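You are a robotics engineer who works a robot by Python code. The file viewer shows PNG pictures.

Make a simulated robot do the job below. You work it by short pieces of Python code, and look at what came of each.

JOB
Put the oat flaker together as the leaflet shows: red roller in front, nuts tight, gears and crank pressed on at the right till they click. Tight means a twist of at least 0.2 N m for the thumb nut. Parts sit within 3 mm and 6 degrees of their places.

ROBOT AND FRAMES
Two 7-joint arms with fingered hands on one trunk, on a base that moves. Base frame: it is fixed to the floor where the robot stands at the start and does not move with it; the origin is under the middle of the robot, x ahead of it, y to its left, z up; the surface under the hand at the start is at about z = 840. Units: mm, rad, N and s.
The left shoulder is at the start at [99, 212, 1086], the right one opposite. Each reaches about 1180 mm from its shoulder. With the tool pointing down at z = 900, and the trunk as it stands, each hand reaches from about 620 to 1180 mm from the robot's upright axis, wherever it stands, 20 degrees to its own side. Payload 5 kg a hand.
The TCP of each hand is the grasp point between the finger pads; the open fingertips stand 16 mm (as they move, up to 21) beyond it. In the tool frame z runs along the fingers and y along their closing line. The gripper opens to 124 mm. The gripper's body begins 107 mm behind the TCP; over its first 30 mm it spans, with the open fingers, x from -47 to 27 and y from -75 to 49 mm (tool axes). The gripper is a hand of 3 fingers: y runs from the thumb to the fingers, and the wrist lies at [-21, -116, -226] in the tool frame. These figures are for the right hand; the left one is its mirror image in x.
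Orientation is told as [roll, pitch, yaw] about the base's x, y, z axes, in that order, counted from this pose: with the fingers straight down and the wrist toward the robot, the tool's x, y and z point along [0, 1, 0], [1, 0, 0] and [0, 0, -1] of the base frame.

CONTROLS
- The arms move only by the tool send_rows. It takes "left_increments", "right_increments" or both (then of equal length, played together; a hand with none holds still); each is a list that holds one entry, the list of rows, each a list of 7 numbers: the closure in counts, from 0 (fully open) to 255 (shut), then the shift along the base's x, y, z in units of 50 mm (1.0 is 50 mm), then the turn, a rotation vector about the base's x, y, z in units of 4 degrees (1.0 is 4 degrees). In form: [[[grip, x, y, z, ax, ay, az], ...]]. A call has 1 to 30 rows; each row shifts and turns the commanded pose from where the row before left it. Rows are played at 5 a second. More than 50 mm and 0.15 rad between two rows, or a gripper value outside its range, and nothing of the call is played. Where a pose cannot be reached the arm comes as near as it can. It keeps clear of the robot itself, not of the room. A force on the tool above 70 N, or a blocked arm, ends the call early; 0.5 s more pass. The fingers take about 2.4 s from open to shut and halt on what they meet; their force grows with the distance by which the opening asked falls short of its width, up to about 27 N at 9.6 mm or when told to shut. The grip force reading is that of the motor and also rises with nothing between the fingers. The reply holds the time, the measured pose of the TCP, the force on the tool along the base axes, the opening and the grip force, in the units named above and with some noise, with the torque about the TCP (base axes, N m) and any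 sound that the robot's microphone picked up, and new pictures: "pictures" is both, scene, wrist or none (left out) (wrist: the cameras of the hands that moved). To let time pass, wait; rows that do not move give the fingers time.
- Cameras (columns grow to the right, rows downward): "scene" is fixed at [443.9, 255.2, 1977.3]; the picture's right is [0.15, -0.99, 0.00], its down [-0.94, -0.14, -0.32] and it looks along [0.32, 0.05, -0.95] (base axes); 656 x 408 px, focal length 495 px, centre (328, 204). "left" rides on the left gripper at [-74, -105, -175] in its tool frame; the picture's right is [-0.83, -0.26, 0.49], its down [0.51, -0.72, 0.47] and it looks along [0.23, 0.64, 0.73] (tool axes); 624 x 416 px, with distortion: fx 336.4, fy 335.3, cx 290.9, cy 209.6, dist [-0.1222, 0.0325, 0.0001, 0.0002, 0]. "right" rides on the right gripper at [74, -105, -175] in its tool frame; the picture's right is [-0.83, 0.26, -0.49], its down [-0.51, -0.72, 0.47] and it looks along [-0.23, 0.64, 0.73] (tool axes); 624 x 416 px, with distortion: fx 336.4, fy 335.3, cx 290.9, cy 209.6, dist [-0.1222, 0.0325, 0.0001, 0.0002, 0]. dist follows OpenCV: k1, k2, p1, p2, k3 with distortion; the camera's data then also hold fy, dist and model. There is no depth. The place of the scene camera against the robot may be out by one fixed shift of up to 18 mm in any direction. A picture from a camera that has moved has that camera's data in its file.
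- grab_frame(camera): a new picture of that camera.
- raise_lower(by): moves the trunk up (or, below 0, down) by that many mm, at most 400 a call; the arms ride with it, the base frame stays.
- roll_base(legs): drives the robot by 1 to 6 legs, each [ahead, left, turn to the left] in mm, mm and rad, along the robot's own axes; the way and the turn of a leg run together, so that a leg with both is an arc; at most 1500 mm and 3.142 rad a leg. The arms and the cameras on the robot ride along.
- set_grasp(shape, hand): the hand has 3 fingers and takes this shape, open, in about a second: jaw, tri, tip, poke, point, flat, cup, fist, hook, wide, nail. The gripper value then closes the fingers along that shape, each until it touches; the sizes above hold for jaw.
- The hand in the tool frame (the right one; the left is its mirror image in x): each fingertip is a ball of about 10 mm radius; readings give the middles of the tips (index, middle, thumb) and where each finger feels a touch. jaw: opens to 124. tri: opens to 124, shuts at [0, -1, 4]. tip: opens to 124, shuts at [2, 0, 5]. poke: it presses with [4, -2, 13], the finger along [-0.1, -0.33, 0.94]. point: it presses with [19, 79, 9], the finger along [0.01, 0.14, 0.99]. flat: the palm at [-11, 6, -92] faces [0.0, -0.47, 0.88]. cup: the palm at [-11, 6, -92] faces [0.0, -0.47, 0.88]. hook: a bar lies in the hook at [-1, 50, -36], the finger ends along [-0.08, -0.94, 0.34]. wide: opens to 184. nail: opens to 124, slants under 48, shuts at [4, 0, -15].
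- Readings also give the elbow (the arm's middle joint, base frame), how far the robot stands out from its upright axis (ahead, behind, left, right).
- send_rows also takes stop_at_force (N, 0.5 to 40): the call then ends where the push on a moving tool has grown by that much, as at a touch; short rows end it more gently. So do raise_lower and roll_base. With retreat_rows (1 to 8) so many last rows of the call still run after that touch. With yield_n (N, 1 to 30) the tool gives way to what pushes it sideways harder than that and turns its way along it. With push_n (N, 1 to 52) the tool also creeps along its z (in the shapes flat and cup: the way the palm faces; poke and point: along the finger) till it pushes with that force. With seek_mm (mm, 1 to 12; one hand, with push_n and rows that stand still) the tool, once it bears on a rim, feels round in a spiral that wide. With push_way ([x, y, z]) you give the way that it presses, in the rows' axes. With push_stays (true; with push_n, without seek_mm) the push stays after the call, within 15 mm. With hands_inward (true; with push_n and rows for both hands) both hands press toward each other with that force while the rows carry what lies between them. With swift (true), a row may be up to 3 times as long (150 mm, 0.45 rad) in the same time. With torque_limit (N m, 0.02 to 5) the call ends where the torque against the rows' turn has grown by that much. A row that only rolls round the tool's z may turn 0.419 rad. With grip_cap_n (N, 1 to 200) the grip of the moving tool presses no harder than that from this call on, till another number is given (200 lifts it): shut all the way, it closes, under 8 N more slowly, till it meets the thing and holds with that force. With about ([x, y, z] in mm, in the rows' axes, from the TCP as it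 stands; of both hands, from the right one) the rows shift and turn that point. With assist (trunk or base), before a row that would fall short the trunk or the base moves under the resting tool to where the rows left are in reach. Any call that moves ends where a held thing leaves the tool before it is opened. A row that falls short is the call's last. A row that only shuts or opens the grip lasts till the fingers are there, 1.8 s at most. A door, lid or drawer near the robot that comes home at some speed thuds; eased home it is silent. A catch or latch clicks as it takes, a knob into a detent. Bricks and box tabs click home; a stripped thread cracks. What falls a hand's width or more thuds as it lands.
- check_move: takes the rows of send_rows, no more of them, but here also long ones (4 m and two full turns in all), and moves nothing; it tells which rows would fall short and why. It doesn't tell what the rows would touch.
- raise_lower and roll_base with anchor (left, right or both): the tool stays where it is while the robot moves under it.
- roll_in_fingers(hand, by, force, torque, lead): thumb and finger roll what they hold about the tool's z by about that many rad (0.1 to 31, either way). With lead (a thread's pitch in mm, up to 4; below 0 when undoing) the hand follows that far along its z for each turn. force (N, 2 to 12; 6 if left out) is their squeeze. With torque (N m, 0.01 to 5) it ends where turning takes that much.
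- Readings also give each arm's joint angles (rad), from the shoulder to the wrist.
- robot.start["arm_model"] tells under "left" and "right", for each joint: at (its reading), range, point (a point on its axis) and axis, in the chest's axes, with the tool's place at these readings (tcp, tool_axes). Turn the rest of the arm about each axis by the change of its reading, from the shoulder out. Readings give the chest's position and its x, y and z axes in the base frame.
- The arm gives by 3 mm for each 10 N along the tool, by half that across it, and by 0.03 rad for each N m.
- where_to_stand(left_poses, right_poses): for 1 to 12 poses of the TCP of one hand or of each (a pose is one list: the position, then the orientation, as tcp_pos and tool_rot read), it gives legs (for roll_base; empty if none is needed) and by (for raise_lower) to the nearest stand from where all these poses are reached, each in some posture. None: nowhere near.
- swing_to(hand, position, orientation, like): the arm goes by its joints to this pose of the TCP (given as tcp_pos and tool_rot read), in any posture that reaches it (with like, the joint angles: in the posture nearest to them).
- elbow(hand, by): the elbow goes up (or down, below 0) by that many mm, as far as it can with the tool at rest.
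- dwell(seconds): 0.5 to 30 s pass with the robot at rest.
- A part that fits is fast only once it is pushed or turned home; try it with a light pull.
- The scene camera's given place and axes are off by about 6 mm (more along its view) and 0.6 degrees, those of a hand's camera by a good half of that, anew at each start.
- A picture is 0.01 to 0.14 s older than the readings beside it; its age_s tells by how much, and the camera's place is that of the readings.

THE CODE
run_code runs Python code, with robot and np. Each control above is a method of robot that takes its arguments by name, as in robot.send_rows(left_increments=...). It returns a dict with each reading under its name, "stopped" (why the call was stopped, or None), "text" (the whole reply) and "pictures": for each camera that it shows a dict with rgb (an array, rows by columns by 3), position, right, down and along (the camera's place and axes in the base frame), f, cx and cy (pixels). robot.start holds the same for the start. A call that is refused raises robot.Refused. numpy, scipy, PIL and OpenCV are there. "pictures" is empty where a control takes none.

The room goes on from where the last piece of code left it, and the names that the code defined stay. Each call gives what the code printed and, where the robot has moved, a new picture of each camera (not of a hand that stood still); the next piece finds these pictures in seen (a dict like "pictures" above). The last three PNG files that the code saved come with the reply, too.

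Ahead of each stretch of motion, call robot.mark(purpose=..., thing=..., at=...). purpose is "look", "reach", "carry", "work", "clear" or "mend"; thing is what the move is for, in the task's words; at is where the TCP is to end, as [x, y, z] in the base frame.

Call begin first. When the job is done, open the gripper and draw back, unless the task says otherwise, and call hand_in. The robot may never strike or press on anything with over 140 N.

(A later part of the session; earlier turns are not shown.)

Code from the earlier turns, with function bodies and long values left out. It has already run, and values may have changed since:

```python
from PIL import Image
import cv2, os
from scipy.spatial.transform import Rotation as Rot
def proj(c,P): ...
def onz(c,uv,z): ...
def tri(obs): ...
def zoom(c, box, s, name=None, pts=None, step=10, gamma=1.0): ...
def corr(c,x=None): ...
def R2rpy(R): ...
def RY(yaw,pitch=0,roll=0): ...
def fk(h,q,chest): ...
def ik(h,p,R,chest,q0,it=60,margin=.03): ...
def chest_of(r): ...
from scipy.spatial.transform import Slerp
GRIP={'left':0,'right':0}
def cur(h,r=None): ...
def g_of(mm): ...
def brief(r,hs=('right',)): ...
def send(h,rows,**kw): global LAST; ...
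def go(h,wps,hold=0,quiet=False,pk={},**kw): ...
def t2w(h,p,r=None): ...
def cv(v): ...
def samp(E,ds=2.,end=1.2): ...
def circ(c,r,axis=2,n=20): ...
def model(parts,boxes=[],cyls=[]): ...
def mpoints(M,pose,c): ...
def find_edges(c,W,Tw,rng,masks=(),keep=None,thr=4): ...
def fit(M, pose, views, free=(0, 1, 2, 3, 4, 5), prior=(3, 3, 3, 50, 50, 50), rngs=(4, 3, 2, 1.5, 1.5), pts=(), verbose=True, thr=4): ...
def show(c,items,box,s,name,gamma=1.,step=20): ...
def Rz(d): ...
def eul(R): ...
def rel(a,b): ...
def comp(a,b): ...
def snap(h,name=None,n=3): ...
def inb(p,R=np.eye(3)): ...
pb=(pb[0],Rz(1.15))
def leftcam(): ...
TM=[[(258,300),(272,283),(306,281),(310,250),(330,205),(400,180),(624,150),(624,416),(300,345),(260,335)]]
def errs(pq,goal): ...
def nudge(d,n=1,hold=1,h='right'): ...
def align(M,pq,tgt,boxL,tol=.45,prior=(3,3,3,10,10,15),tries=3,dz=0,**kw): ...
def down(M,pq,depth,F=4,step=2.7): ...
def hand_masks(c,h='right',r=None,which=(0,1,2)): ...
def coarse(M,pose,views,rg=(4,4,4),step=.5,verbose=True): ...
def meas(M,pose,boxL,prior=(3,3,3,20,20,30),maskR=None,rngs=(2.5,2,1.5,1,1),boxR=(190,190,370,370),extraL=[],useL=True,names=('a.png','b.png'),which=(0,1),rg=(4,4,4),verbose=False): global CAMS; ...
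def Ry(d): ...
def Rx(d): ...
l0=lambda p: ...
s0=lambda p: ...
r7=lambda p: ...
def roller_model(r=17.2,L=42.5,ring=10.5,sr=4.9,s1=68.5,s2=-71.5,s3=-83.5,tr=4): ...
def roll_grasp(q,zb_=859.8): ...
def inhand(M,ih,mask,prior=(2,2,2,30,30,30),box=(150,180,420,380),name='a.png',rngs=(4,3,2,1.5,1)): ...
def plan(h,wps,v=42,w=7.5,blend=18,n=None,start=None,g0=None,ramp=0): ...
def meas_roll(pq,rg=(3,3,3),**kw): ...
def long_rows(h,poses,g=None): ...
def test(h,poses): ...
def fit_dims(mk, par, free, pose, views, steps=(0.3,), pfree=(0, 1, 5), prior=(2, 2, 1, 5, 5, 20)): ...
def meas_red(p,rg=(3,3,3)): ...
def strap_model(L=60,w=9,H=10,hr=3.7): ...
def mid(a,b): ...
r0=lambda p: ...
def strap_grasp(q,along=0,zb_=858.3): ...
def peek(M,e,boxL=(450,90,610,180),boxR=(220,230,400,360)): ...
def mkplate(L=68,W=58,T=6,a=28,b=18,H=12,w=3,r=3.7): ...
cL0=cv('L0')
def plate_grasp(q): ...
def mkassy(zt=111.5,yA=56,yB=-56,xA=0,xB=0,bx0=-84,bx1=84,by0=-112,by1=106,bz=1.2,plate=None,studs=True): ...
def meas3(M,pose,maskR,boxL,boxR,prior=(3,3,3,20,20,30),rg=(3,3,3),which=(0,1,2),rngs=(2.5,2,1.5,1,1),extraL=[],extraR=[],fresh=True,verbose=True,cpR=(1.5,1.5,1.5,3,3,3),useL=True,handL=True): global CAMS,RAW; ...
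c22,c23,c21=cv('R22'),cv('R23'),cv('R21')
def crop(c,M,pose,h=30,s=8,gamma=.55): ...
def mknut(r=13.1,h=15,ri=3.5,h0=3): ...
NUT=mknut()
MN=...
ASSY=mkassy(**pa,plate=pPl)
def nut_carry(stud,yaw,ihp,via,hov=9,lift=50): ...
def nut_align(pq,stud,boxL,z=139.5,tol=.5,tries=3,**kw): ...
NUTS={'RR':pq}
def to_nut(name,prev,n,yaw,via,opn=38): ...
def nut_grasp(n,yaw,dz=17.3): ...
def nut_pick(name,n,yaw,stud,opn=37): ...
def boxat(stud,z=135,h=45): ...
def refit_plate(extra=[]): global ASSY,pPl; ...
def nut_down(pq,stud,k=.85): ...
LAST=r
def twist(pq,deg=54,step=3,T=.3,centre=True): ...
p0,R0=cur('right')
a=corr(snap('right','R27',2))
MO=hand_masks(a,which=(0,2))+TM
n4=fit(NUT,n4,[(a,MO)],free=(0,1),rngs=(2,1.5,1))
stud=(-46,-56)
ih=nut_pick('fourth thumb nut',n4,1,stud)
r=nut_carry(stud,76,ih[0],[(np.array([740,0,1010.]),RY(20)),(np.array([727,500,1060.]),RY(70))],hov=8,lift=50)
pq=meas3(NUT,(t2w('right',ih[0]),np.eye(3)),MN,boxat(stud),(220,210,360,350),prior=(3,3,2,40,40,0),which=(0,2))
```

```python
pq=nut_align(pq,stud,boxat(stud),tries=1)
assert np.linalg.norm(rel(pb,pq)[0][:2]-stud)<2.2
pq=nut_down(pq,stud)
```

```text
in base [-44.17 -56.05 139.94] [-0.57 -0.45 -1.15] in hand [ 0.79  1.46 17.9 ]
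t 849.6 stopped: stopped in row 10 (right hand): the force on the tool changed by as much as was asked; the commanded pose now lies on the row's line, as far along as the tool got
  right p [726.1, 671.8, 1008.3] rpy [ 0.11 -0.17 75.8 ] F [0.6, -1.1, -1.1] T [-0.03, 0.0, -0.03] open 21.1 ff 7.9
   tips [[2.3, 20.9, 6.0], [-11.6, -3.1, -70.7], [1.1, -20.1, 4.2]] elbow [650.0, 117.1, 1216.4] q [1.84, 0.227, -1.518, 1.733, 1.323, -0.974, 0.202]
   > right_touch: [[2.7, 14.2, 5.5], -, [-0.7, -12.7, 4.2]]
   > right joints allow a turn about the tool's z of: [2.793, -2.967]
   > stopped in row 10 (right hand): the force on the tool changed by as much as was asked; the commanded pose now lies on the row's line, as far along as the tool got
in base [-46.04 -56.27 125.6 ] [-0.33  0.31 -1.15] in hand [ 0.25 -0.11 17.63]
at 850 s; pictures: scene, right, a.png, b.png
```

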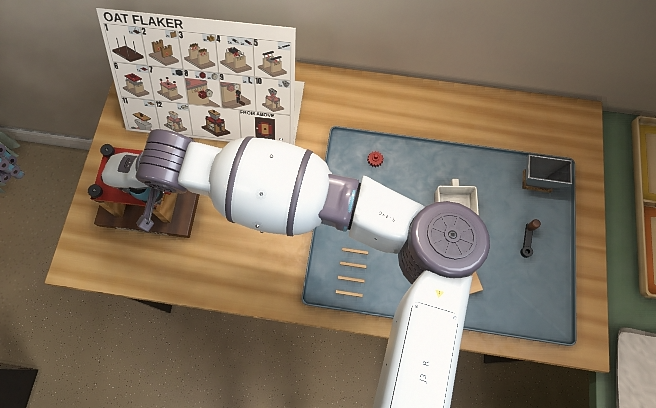

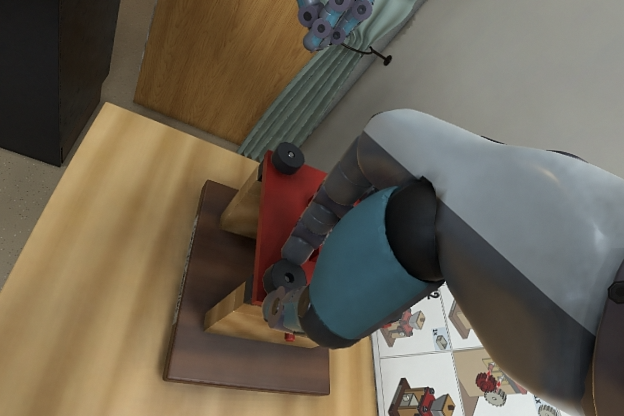

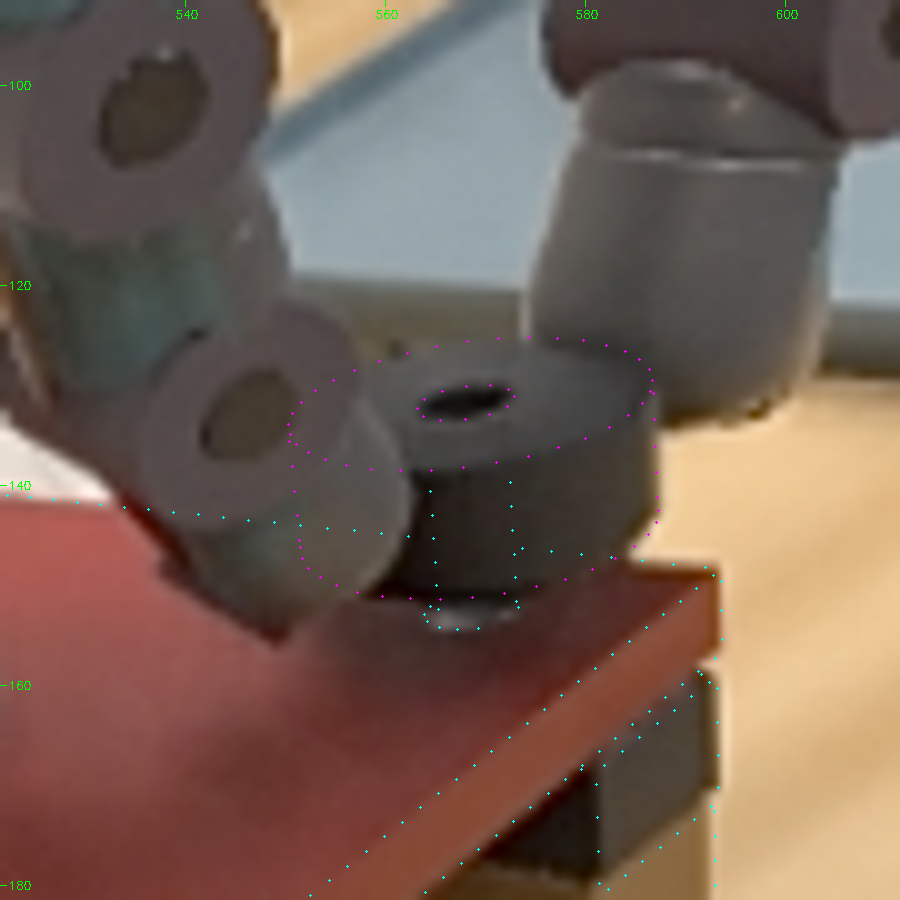

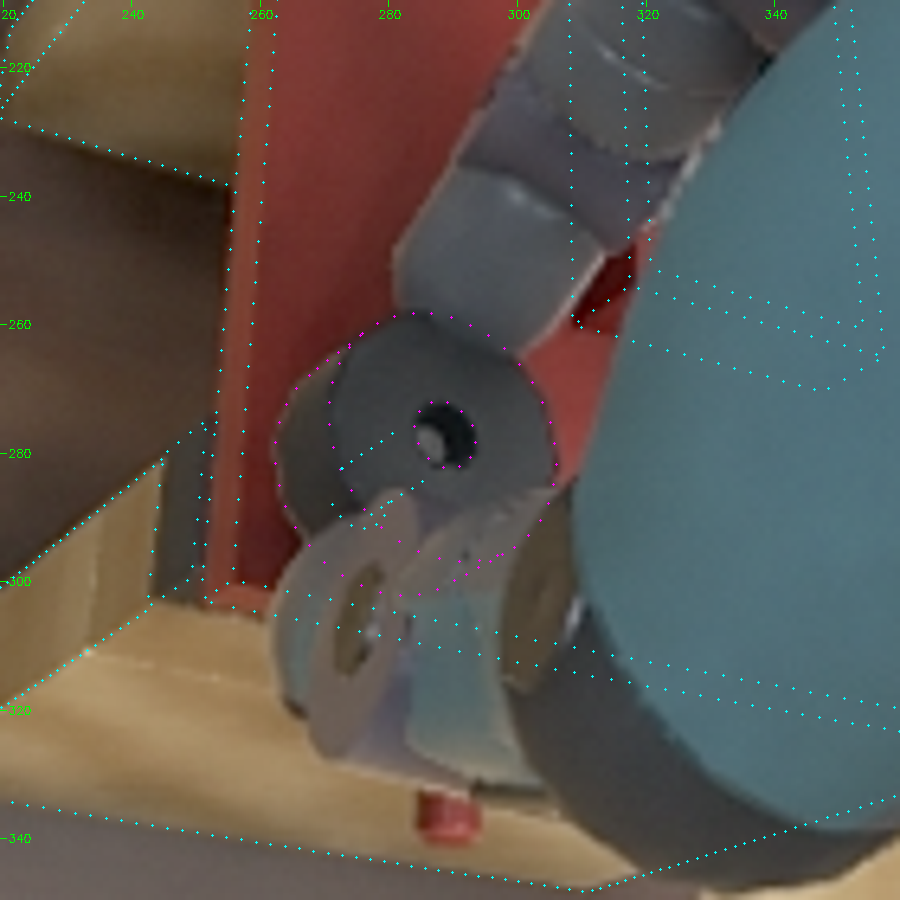

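```python
robot.mark(purpose='work',thing='fourth thumb nut',at=(cur('right')[0]-[0,0,4]).tolist())
r=robot.roll_in_fingers(hand='right',by=23,force=8,torque=0.1,lead=1.6);LAST=r;brief(r)
pq=meas3(NUT,(pq[0]-[0,0,4],pq[1]),MN,boxat(stud),(220,210,360,350),prior=(3,3,2,60,60,0),which=(0,2),rg=(1,1,3),verbose=False)
```

```text
t 900.2 stopped: the twist at the wrist rose to the torque asked for
  right p [726.3, 671.6, 1005.0] rpy [ 0.11 -0.17 75.8 ] F [-0.3, -0.4, 0.5] T [-0.01, 0.01, 0.0] open 30.9 ff 0.1
   tips [[2.0, 25.4, 4.8], [-13.3, -2.6, -61.2], [0.0, -24.7, 4.3]] elbow [647.1, 116.7, 1219.1] q [1.834, 0.227, -1.522, 1.731, 1.318, -0.97, 0.204]
   > fingers rolled: 18.483
   > strokes: 25
   > stopped: the twist at the wrist rose to the torque asked for
in base [-45.94 -56.29 121.53] [-0.13  0.52 -1.15] in hand [ 0.39  0.04 18.41]
at 901 s; pictures: scene, right, a.png, b.png
```

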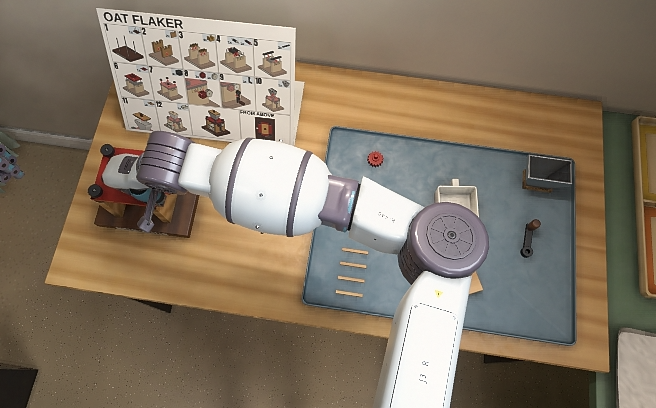

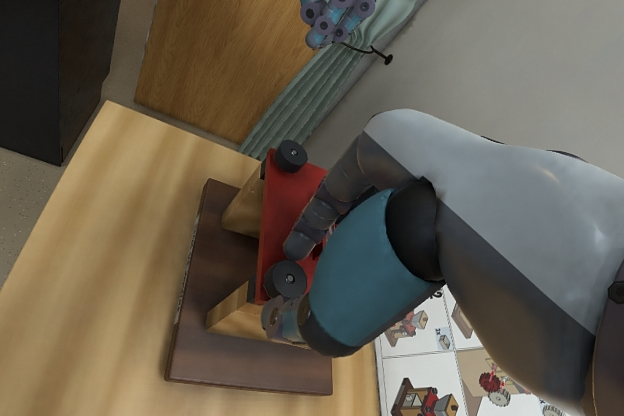

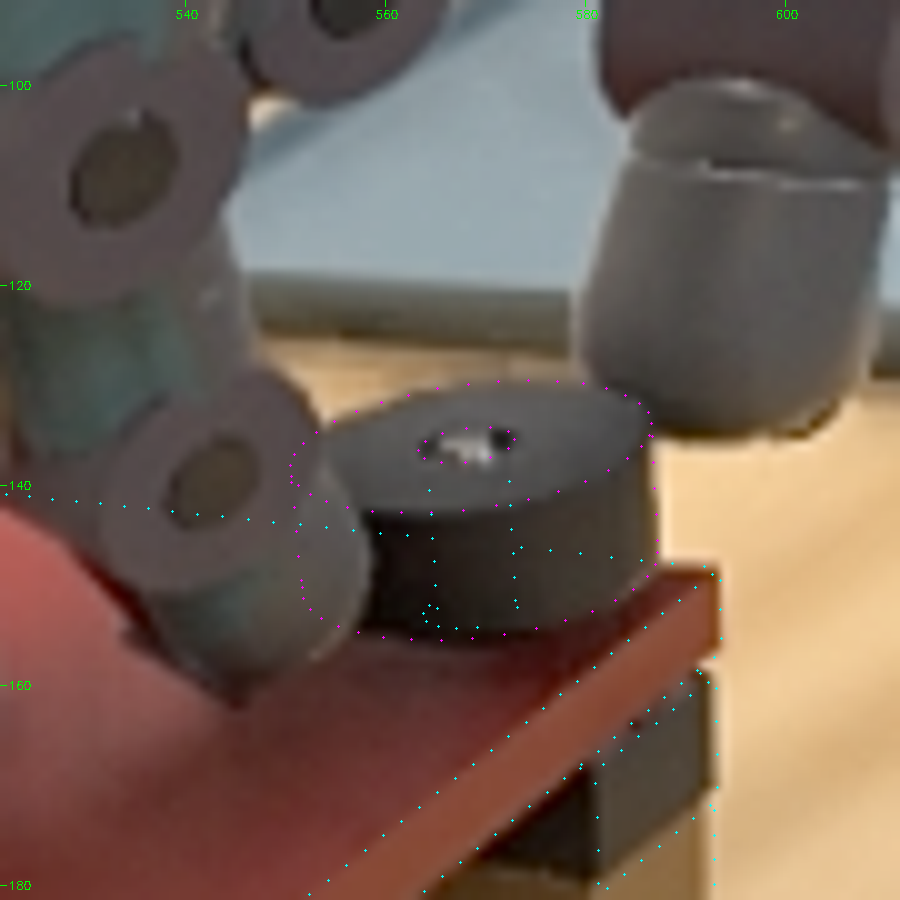

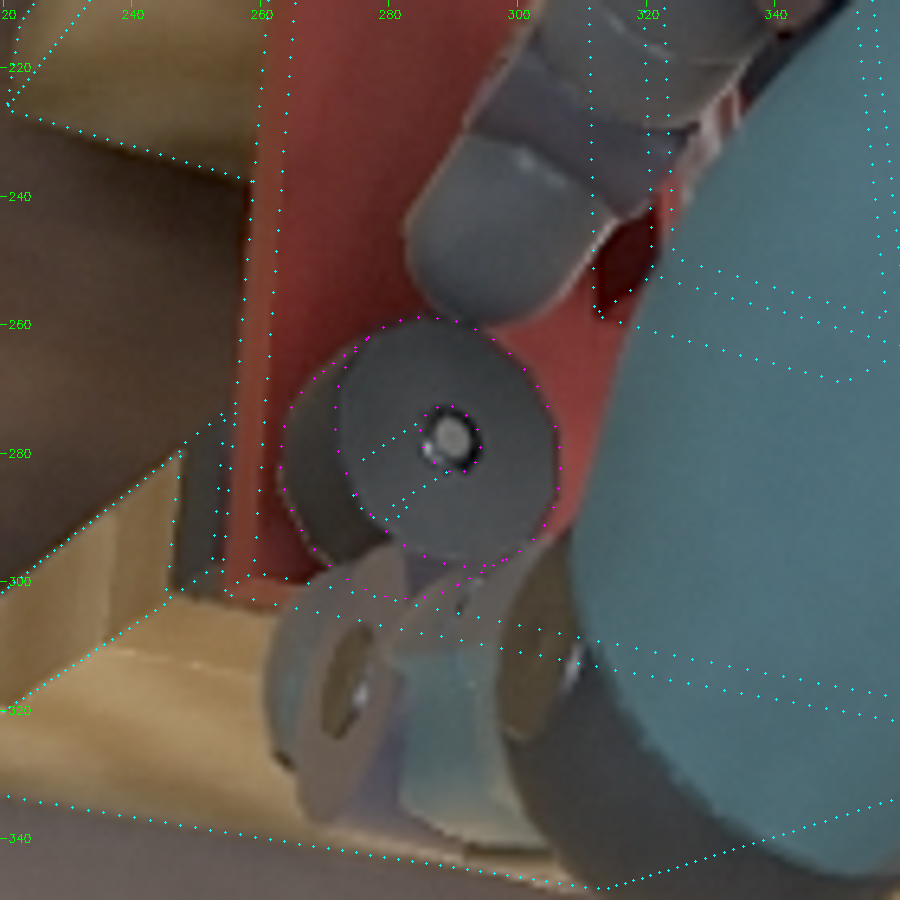

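```python
GRIP['right']=g_of(31)
r=twist(pq,deg=80,step=4,T=.32)
```

```text
gripped 23.0 25.2 [-0.5, -1.7, -0.4] [-0.05, -0.02, -0.04] [[1.0, 13.1, 5.7], None, [0.1, -12.4, 3.3]]
t 909.2 stopped: stopped in row 13 (right hand): the torque grew by the amount asked; the commanded pose is now the measured one
  right p [726.6, 670.8, 1003.3] rpy [ 0.57 -0.34 27.1 ] F [-1.2, -1.8, 0.4] T [0.03, 0.01, 0.37] open 21.2 ff 24.7
   tips [[3.6, 18.3, 3.9], [-12.8, -2.5, -71.4], [-0.2, -20.7, 2.9]] elbow [651.8, 154.9, 1208.5] q [1.827, 0.145, -1.539, 1.852, 0.817, -1.395, 1.262]
   > right_touch: [[1.4, 11.8, 4.6], -, [2.4, -13.2, 3.8]]
   > right joints allow a turn about the tool's z of: [1.92, -3.84]
   > stopped in row 13 (right hand): the torque grew by the amount asked; the commanded pose is now the measured one
turned 48.70141258611997
at 909 s; pictures: scene, right
```

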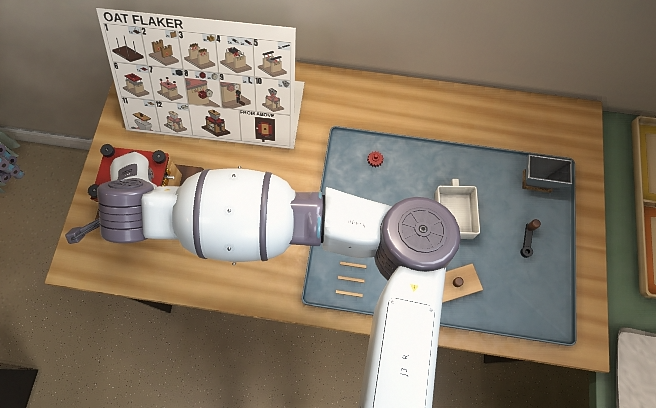

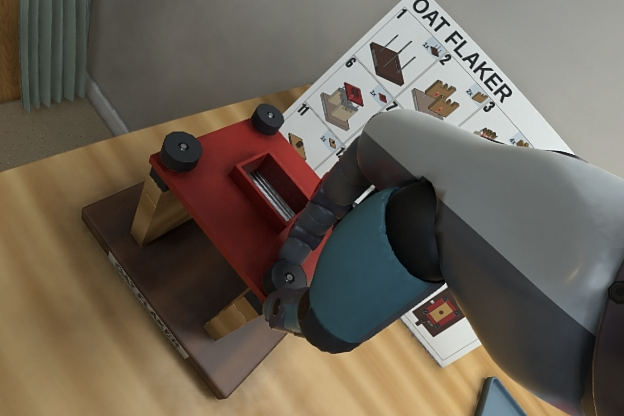

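```python
NUTS['FR']=pq
p0,R0=cur('right')
robot.mark(purpose='clear',thing='fourth thumb nut',at=(p0+[0,0,50]).tolist())
r=send('right',[[g_of(32),0,0,0,0,0,0]]);print(r['right_opening'],r['right_force'],r['right_wrist_torque'])
b=leftcam()
def cr(c,p,h,size=400,gamma=.8):
    u=proj(c,np.array([p],float))[0];box=(int(u[0]-h),int(u[1]-h),int(u[0]-h)+2*h,int(u[1]-h)+2*h);return cv2.resize(zoom(c,box,size/(2*h),gamma=gamma),(size,size))
W=(819,285,856);Rg=(944,220,860)
ims=[cr(c22,W,38,gamma=1.6),cr(c23,W,40,gamma=1.6),cr(cv('R13'),W,18,gamma=1.3),cr(c22,Rg,28,gamma=.6),cr(cv('R25'),Rg,26,gamma=.6),cr(b,Rg,18,gamma=.6)]
Image.fromarray(np.vstack([np.hstack(ims[:3]),np.hstack(ims[3:])])).save('a.png')
Image.fromarray(zoom(b,(370,60,490,170),8,gamma=1.1,step=1000)).save('b.png')
```

```text
33.9 [0.2, -0.2, 0.3] [-0.02, 0.02, 0.01]
at 912 s; pictures: scene, right, a.png, b.png
```

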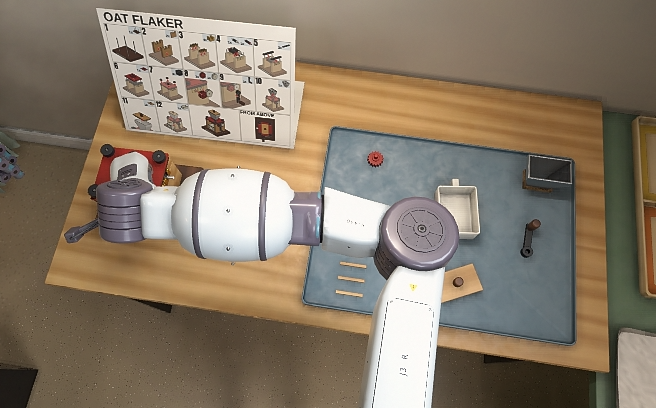

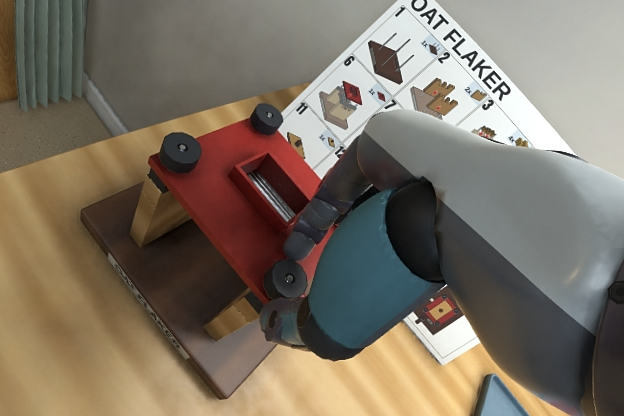

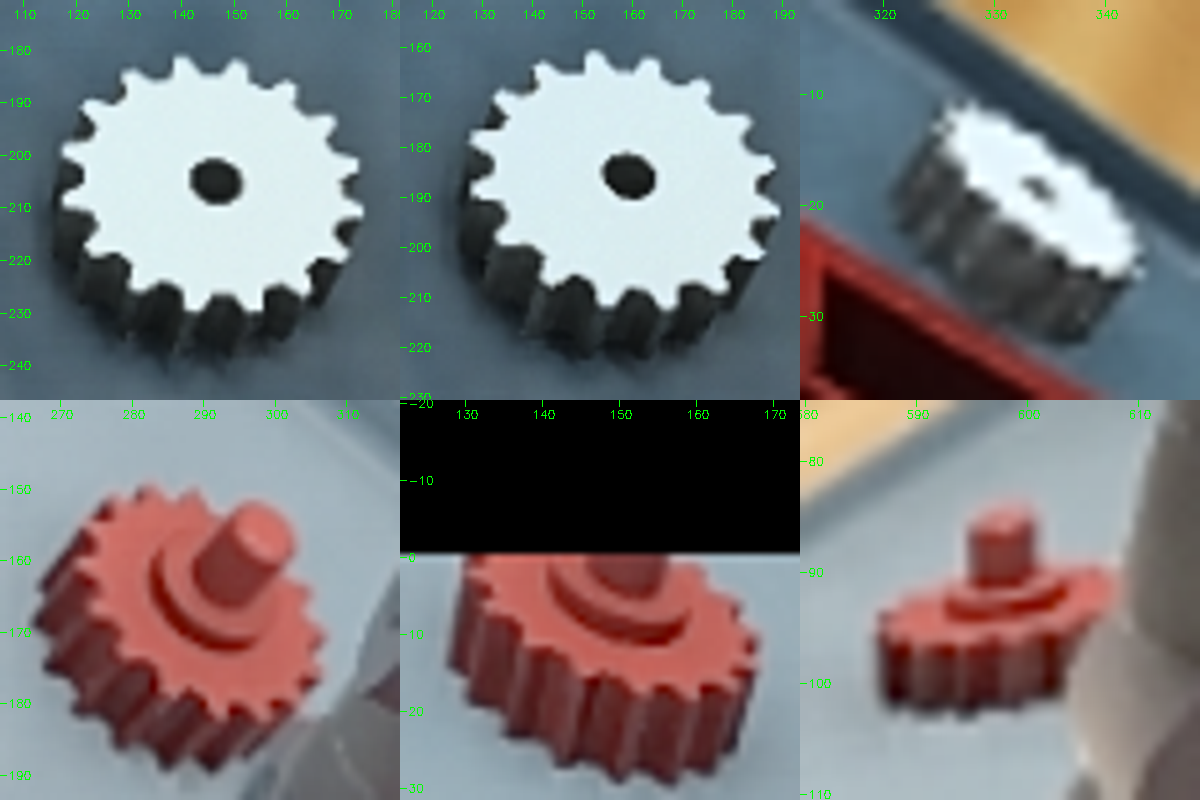

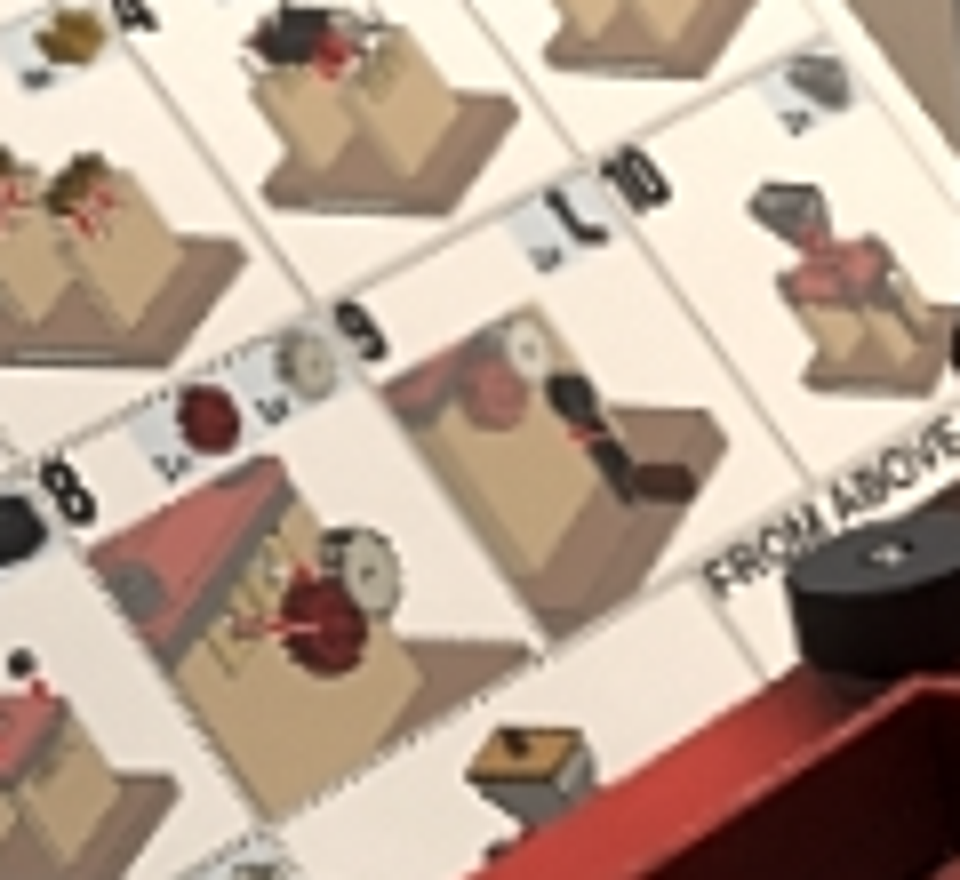

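```python
def mkgear(rt=20.2,rr=16.3,h=14,ri=4,wt=.8,wr=2.2,red=False,rh=10,hh=3,rs=5,hs=13,z0=0):
    E=[];V=[]
    for k in range(16):
        R=Rz(22.5*k);pts=[R@np.array(p) for p in ([np.sqrt(rr*rr-wr*wr),-wr,h],[rt,-wt,h],[rt,wt,h],[np.sqrt(rr*rr-wr*wr),wr,h])];nx=Rz(22.5*(k+1))@[np.sqrt(rr*rr-wr*wr),-wr,h]
        E+=[(pts[0],pts[1]),(pts[1],pts[2]),(pts[2],pts[3]),(pts[3],nx)]
        t=R@[rt,0,0];V.append((t+[0,0,z0+1],t+[0,0,h-1]))
    parts=[samp(E,1.6,1.0)];cy=[(np.zeros(3),rr,2,z0,z0+2.9)]
    cyl=[(np.zeros(3),rr-.2,2,z0,z0+2.9),(np.zeros(3),rr-.2,2,z0+2.9,z0+5.8),(np.zeros(3),rr-.2,2,z0+5.8,z0+8.7),(np.zeros(3),rr-.2,2,z0+8.7,min(h,z0+11.6))]
    if red:
        parts+=[circ(np.array([0,0,h+hh]),rh,2,24),circ(np.array([0,0,h]),rh,2,24),circ(np.array([0,0,h+hh+hs]),rs,2,14),circ(np.array([0,0,h+hh]),rs,2,14)]
        cyl+=[(np.zeros(3),rh,2,h,h+min(hh,2.95)),(np.zeros(3),rs,2,h+hh,h+hh+hs)]
    else: parts+=[circ(np.array([0,0,h]),ri,2,16)]
    M=model(parts,cyls=cyl);M['V']=samp(V,3.);return M
def phase(M,pose,views,rng=np.arange(-11,11.5,1.)):
    S=[]
    for a in rng:
        p,R=pose[0],pose[1]@Rz(a);s=0
        for c,ms in views:
            P,Tn=mpoints(M,(p,R),c);k=np.hypot(P[:,0],P[:,1])>15;P,Tn=P[k],Tn[k]
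            e,n,ok,w=find_edges(c,p+P@R.T,Tn@R.T,1.2,ms);d=((proj(c,p+P@R.T)-e)*n).sum(1);s+=(w*np.exp(-d*d/.8))[ok].sum()
        S.append(s)
    i=int(np.argmax(S));print('  phase',rng[i],np.round(S[i],1),'min',np.round(min(S),1));return pose[0],pose[1]@Rz(rng[i])
h0=tri([(c22,(146.6,204.6)),(c23,(159.2,185.6)),(cv('R13'),(333.7,18.3)),(cL0,(441.7,133.7))]);print(h0)
GW=mkgear()
gw=(np.array([h0[0][0],h0[0][1],h0[0][2]-14]),np.eye(3))
gw=phase(GW,gw,[(c22,[]),(c23,[])]);gw=fit(GW,gw,[(c23,[])],free=(0,1,5),rngs=(1.5,1,1))
pg=fit_dims(mkgear,dict(rt=20.2,rr=16.3,ri=4,wt=.8,wr=2.2),['rt','rr','ri','wt','wr'],gw,[(c22,[]),(c23,[])],pfree=(0,1,5))
GW=mkgear(**pg);gw=fit(GW,gw,[(c23,[])],free=(0,1,5),rngs=(1.5,1,1));print(gw[0],eul(gw[1]))
show(c23,[(GW,gw)],(120,150,200,230),10,'a.png',1.3)
print('stub',tri([(c22,(298.3,156.2)),(b,(597.6,85.2))]),'L0',proj(cL0,np.array([[944,220,877.]])))
Image.fromarray(np.hstack([cr(cL0,Rg,18,gamma=.7),cr(c23,Rg,28,gamma=.7),cr(cv('R13'),Rg,20,gamma=.7)])).save('b.png')
```

```text
(array([820.2 , 284.68, 861.16]), [[0.8, 0.3], [-1.5, 0.4], [0.5, 0.0], [0.1, 0.1]])
  phase 8.0 87.2 min 35.4
fit dx [ 0.92 -0.58  0.    0.    0.    0.68] sd [0.09 0.09 5.31] n [92] med px 0.33
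{'rt': np.float64(19.08), 'rr': np.float64(16.25), 'ri': np.float64(3.23), 'wt': np.float64(0.85), 'wr': np.float64(2.05)} [[819.8, 285.0, 847.2], [821.1, 284.1, 847.2]]
fit dx [-0.02 -0.02  0.    0.    0.    0.61] sd [0.06 0.06 4.06] n [80] med px 0.065
[821.11 284.08 847.16] [0.   0.   8.07]
stub (array([943.51, 221.13, 876.34]), [[0.3, -0.4], [0.2, 0.2]]) L0 [[434.1   69.48]]
at 912 s; pictures: a.png, b.png
```

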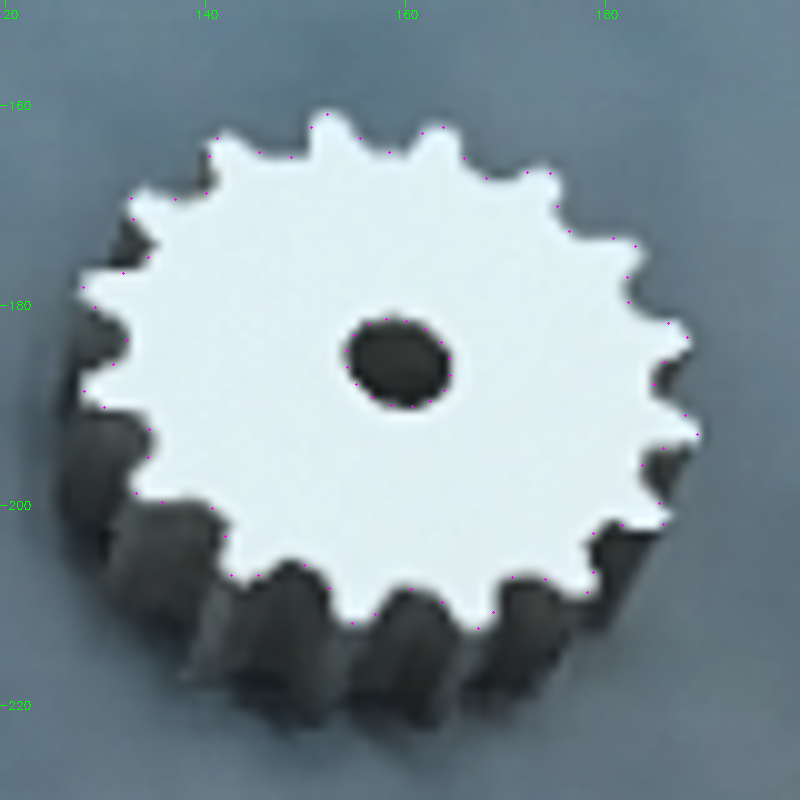

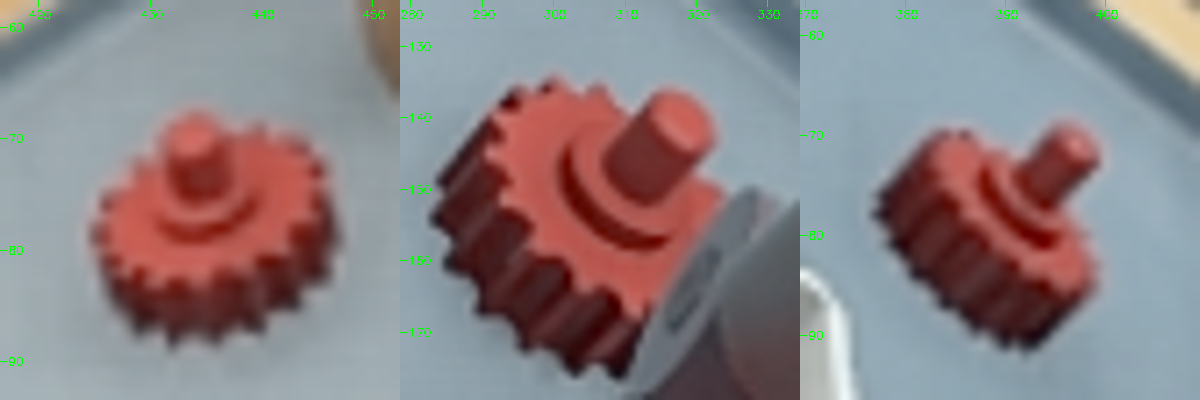

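```python
print([ (j['range']) for j in robot.start['arm_model']['right']['joints']] if 'joints' in robot.start['arm_model']['right'] else robot.start['arm_model']['right'])
def SIDE(phi):
    c,s=np.cos(np.radians(phi)),np.sin(np.radians(phi));return pb[1]@np.array([[s,0,c],[c,0,-s],[0,1,0]]).T
for phi in (0,30,45,60,90):
    R=SIDE(phi);assert abs(np.linalg.det(R)-1)<1e-6
    p1=inb([17.7,-150,110])[0];p2=inb([17.7,-84,91.4])[0]
    print(phi,np.degrees(R2rpy(R)).round(1),test('right',[(cur('right')[0]+[0,0,50],cur('right')[1]),(np.array([820,285,900.]),RY(0)),(p1,R),(p2,R)]))
```

```text
{'at': [2.07345, 0.40422, -0.69708, 1.65614, 0.83322, -2.0101, 0.7573], 'range': [[-1.15192, 2.96706], [-0.40143, 2.56563], [-2.56563, 2.56563], [0.03491, 2.51327], [-2.86234, 2.86234], [-2.00713, 2.00713], [-3.00197, 3.00197]], 'point': [[20.0, -128.0, 0.0], [20.0, -211.7, 0.0], [135.6, -268.2, 63.6], [400.1, -378.7, 240.4], [397.9, -303.1, 365.1], [332.9, -116.4, 591.1], [385.6, -116.4, 575.2]], 'axis': [[0.0, -1.0, 0.0], [0.4818, 0.0, -0.8763], [0.8057, -0.3932, 0.443], [-0.5735, -0.7049, 0.4173], [-0.2164, 0.6217, 0.7528], [0.199, -0.7268, 0.6574], [0.9571, 0.0, -0.2898]], 'slides': [False, False, False, False, False, False, False], 'tcp': [559.5, -95.1, 477.4], 'tool_axes': [[0.0001, 1.0, 0.0002], [0.8074, -0.0002, 0.59], [0.59, 0.0001, -0.8074]], 'P': array([[  20. , -128. ,    0. ],
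       [  20. , -211.7,    0. ],
       [ 135.6, -268.2,   63.6],
       [ 400.1, -378.7,  240.4],
       [ 397.9, -303.1,  365.1],
       [ 332.9, -116.4,  591.1],
       [ 385.6, -116.4,  575.2]]), 'A': array([[ 0.  , -1.  ,  0.  ],
       [ 0.48,  0.  , -0.88],
       [ 0.81, -0.39,  0.44],
       [-0.57, -0.7 ,  0.42],
       [-0.22,  0.62,  0.75],
       [ 0.2 , -0.73,  0.66],
       [ 0.96,  0.  , -0.29]]), 'rg': array([[-1.15,  2.97],
       [-0.4 ,  2.57],
       [-2.57,  2.57],
       [ 0.03,  2.51],
       [-2.86,  2.86],
       [-2.01,  2.01],
       [-3.  ,  3.  ]]), 'q0': array([ 2.07,  0.4 , -0.7 ,  1.66,  0.83, -2.01,  0.76])}
0 [90.   0.   1.2] every row is in reach
right fingertips at the last pose, as now bent (base frame): [[816.0, 652.0, 958.0], [787.0, 589.0, 943.0], [763.0, 649.0, 956.0]]
30 [90.  30.   1.2] every row is in reach
right fingertips at the last pose, as now bent (base frame): [[813.0, 651.0, 944.0], [781.0, 589.0, 946.0], [766.0, 649.0, 969.0]]
45 [90.  45.   1.2] every row is in reach
right fingertips at the last pose, as now bent (base frame): [[810.0, 651.0, 939.0], [779.0, 589.0, 949.0], [771.0, 649.0, 975.0]]
60 [90.  60.   1.1] every row is in reach
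right fingertips at the last pose, as now bent (base frame): [[804.0, 651.0, 934.0], [778.0, 589.0, 953.0], [776.0, 649.0, 979.0]]
solution.py:74: UserWarning: Gimbal lock detected. Setting third angle to zero since it is not possible to uniquely determine all angles.
90 [88.9 90.   0. ] every row is in reach
right fingertips at the last pose, as now bent (base frame): [[792.0, 651.0, 930.0], [778.0, 589.0, 960.0], [790.0, 649.0, 983.0]]
at 915 s; pictures: scene
```

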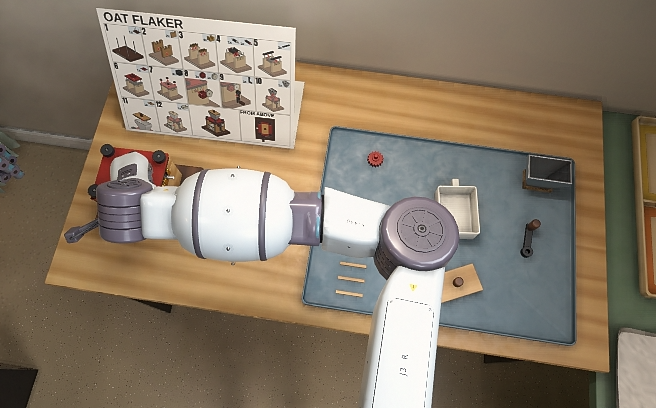

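```python
ch=chest_of(LAST)
def follow(poses,q=None,p=None,R=None,verbose=True):
    q=np.array(LAST['right_joint angles']) if q is None else q
    if p is None: p,R=cur('right')
    for P,Q in poses:
        sl=Slerp([0,1],Rot.from_matrix([R,Q]))
        for t in np.linspace(0,1,16)[1:]: q,ok=ik('right',p+(P-p)*t,sl(t).as_matrix(),ch,q)
        p,R=P,Q
    _,_,pts,_=fk('right',q,ch)
    if verbose: print(ok,'q',q.round(2),'elbow',pts[3].round(0),'wrist',pts[5].round(0),pts[6].round(0))
    return q
for phi in (0,30,45,60,80):
    R=SIDE(phi);p1=inb([17.7,-150,110])[0];p2=inb([17.7,-84,91.4])[0]
    print(phi,end=' ');follow([(np.array([820,285,900.]),RY(0)),(p1,R),(p2,R)])
```

```text
0 True q [ 0.93  0.35 -1.    1.74  0.27 -0.17  1.92] elbow [425.  57. 893.] wrist [679. 418. 935.] [711. 462. 935.]
30 True q [ 1.07  0.4  -1.09  1.82  0.57 -0.51  2.22] elbow [471.  34. 936.] wrist [684. 418. 996.] [711. 462. 979.]
45 True q [ 1.17  0.42 -1.14  1.82  0.77 -0.63  2.35] elbow [499.  26. 966.] wrist [ 698.  418. 1023.] [ 720.  462. 1000.]
60 True q [ 1.25  0.42 -1.18  1.79  1.01 -0.72  2.43] elbow [523.  24. 993.] wrist [ 718.  418. 1046.] [ 734.  463. 1017.]
80 True q [ 1.33  0.41 -1.19  1.72  1.33 -0.84  2.5 ] elbow [ 545.   31. 1018.] wrist [ 753.  419. 1067.] [ 758.  463. 1034.]
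at 915 s; pictures: none, as the robot has not moved
```

```python
p0,R0=cur('right');gp=gw[0]+[0,0,17.5]
robot.mark(purpose='reach',thing='white gear',at=gp.tolist())
r=go('right',[(p0+[0,0,50],None,g_of(34)),(np.array([770,500,1035.]),RY(5),g_of(80)),(gp+[0,15,110],RY(-25),0),(gp+[0,0,60],RY(-25),0)],pk=dict(v=46,blend=14),quiet=True)
r=robot.set_grasp(shape='tri',hand='right');LAST=r;GRIP['right']=0;brief(r)
r=go('right',[(gp+[0,0,22],RY(-25),g_of(54))],pk=dict(n=6),hold=1)
a=corr(snap('right','R28',2));b=leftcam()
MO=hand_masks(a)+TM
gw=coarse(GW,gw,[(a,MO)],(3,3,0));gw=fit(GW,gw,[(a,MO)],free=(0,1,5),rngs=(1.5,1,1));print(gw[0],eul(gw[1]))
show(a,[(GW,gw)],(200,200,380,380),4.5,'a.png',1.)
show(b,[(ASSY,pb)]+[(NUT,n) for n in NUTS.values()],(370,110,624,350),3.6,'b.png',.7)
```

```text
t 919.1 stopped: None
  right p [821.8, 283.5, 924.0] rpy [  0.23   0.06 -24.98] F [-0.2, 0.1, -0.1] T [0.02, -0.05, -0.01] open 115.8 ff 0.0
   tips [[11.9, 66.4, 5.3], [-12.2, 68.5, 5.3], [0.9, -72.6, 2.3]] elbow [542.6, -97.7, 1178.6] q [1.712, 0.721, -1.545, 2.004, 0.688, -1.611, 1.717]
t 921.3 stopped: None
  right p [821.2, 285.5, 886.8] rpy [ -0.23  -0.23 -24.92] F [-1.1, -0.3, -0.5] T [0.0, 0.0, -0.01] open 56.8 ff 0.0
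   tips [[12.4, 36.7, 4.7], [-12.9, 37.2, 4.8], [-0.2, -38.5, 3.5]] elbow [545.9, -94.2, 1165.7] q [1.674, 0.705, -1.578, 1.974, 0.635, -1.581, 1.738]
   > right joints allow a turn about the tool's z of: [1.396, -4.363]
  coarse [-0.5  1.   0. ] score 26.8 next 18.0 [-1.5  2.5  0. ]
fit dx [-0.25  0.19  0.    0.    0.    1.29] sd [0.11 0.11 6.94] n [34] med px 0.055
[820.36 285.27 847.16] [0.   0.   8.15]
at 922 s; pictures: scene, right, a.png, b.png
```

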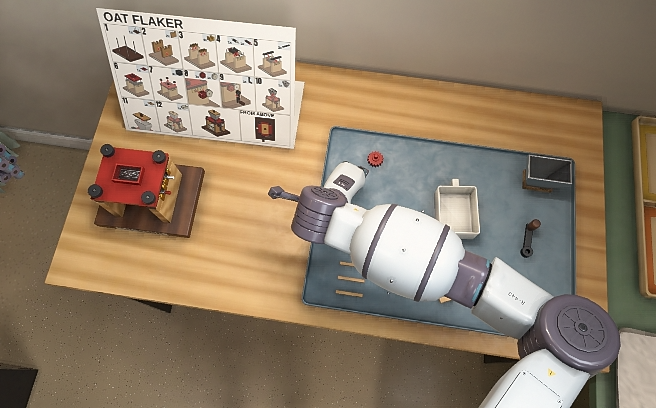

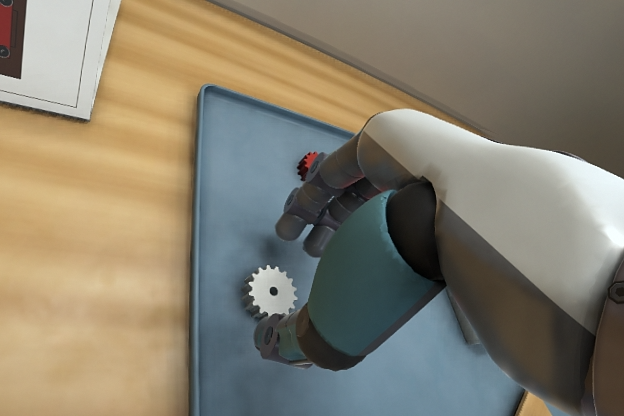

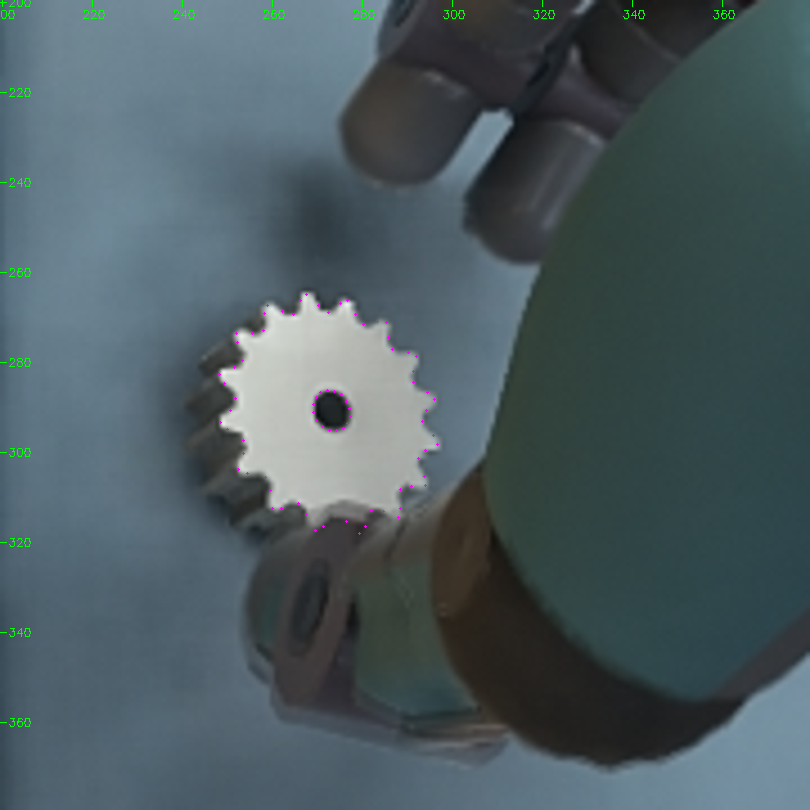

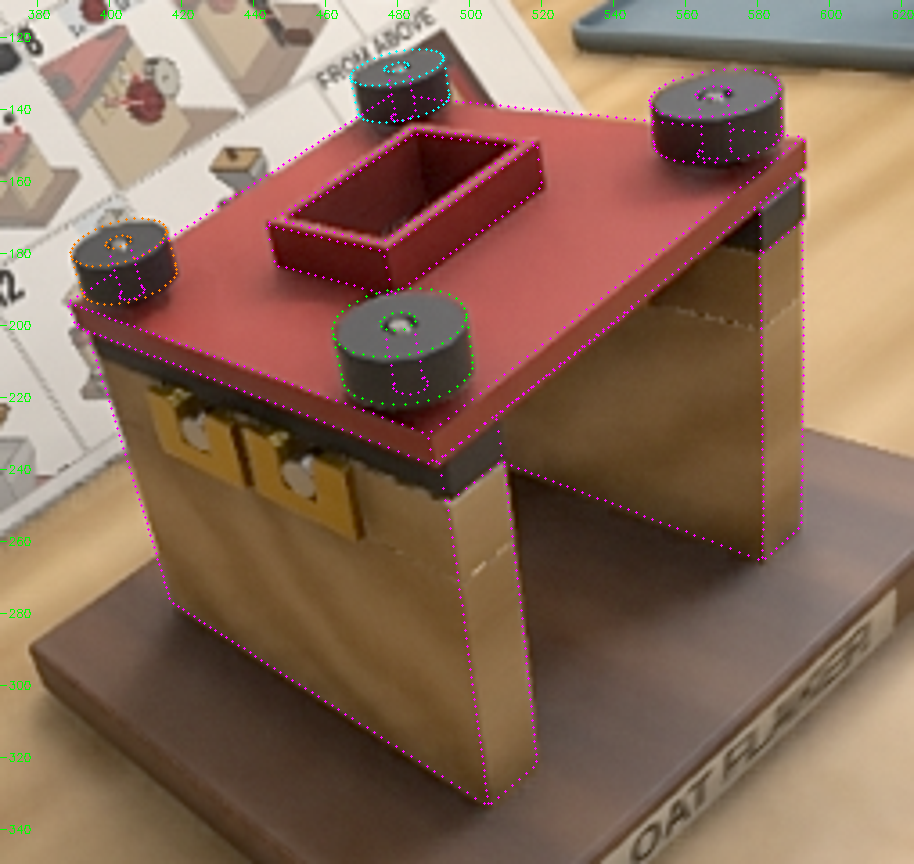

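```python
R=RY(-25);gp=gw[0]+[0,0,17.2]-R@[0,.5,0]
robot.mark(purpose='reach',thing='white gear',at=gp.tolist())
r=go('right',[(gp+[0,0,10],R,g_of(51))],pk=dict(n=2),quiet=True)
r=go('right',[(gp,R,g_of(51))],pk=dict(n=3),stop_at_force=3,quiet=True);print(r['stopped'],r['right_force'],r['right_tcp_pos'],r.get('right_touch'))
a=corr(snap('right',None,1));MO=hand_masks(a)+TM
q=coarse(GW,gw,[(a,MO)],(3,3,0));q=fit(GW,q,[(a,MO)],free=(0,1,5),rngs=(1.5,1,1));h=rel(cur('right'),q)[0];print('gear in tool',h)
show(a,[(GW,q)],(220,210,360,350),6,'b.png',1.)
assert np.abs(h[:2]).max()<5 and 14.5<h[2]<20
d=cur('right')[1]@[h[0],h[1]-.5,h[2]-17]
r=send('right',[[g_of(47)]+(d/50).tolist()+[0,0,0],[255,0,0,0,0,0,0],[255,0,0,0,0,0,0]],grip_cap_n=14);brief(r)
robot.mark(purpose='carry',thing='white gear',at=inb([17.7,-87,91.4])[0].tolist())
r=go('right',[(cur('right')[0]+[0,0,25],None,255)],pk=dict(n=3),quiet=True)
a=corr(snap('right',None,1));Image.fromarray(zoom(a,(220,210,360,350),6)).save('a.png')
```

```text
None [-0.8, -0.3, -0.3] [821.3, 287.4, 862.5] None
  coarse [0.  1.5 0. ] score 29.5 next 19.2 [-1.5  0.5  0. ]
fit dx [-0.13  0.08  0.    0.    0.   -0.99] sd [0.09 0.1  7.65] n [38] med px 0.065
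gear in tool [-0.96 -0.7  15.34]
t 927.6 stopped: None
  right p [817.4, 286.7, 866.8] rpy [  0.06   0.11 -24.92] F [0.2, 0.4, 1.1] T [-0.04, -0.02, -0.02] open 24.8 ff 13.7
   tips [[12.3, 19.1, 5.3], [-12.6, 21.6, 4.5], [-0.8, -24.2, 2.6]] elbow [543.6, -93.2, 1152.9] q [1.641, 0.703, -1.581, 1.962, 0.607, -1.56, 1.747]
   > left_mean force: [-0.29, -0.03, 0.15]
   > right_mean force: [0.11, -0.11, 0.47]
   > right_touch: [[7.8, 13.6, 7.1], [-9.0, 15.2, 6.1], [0.4, -16.7, 6.4]]
   > right joints allow a turn about the tool's z of: [1.396, -4.363]
at 929 s; pictures: scene, right, b.png, a.png
```

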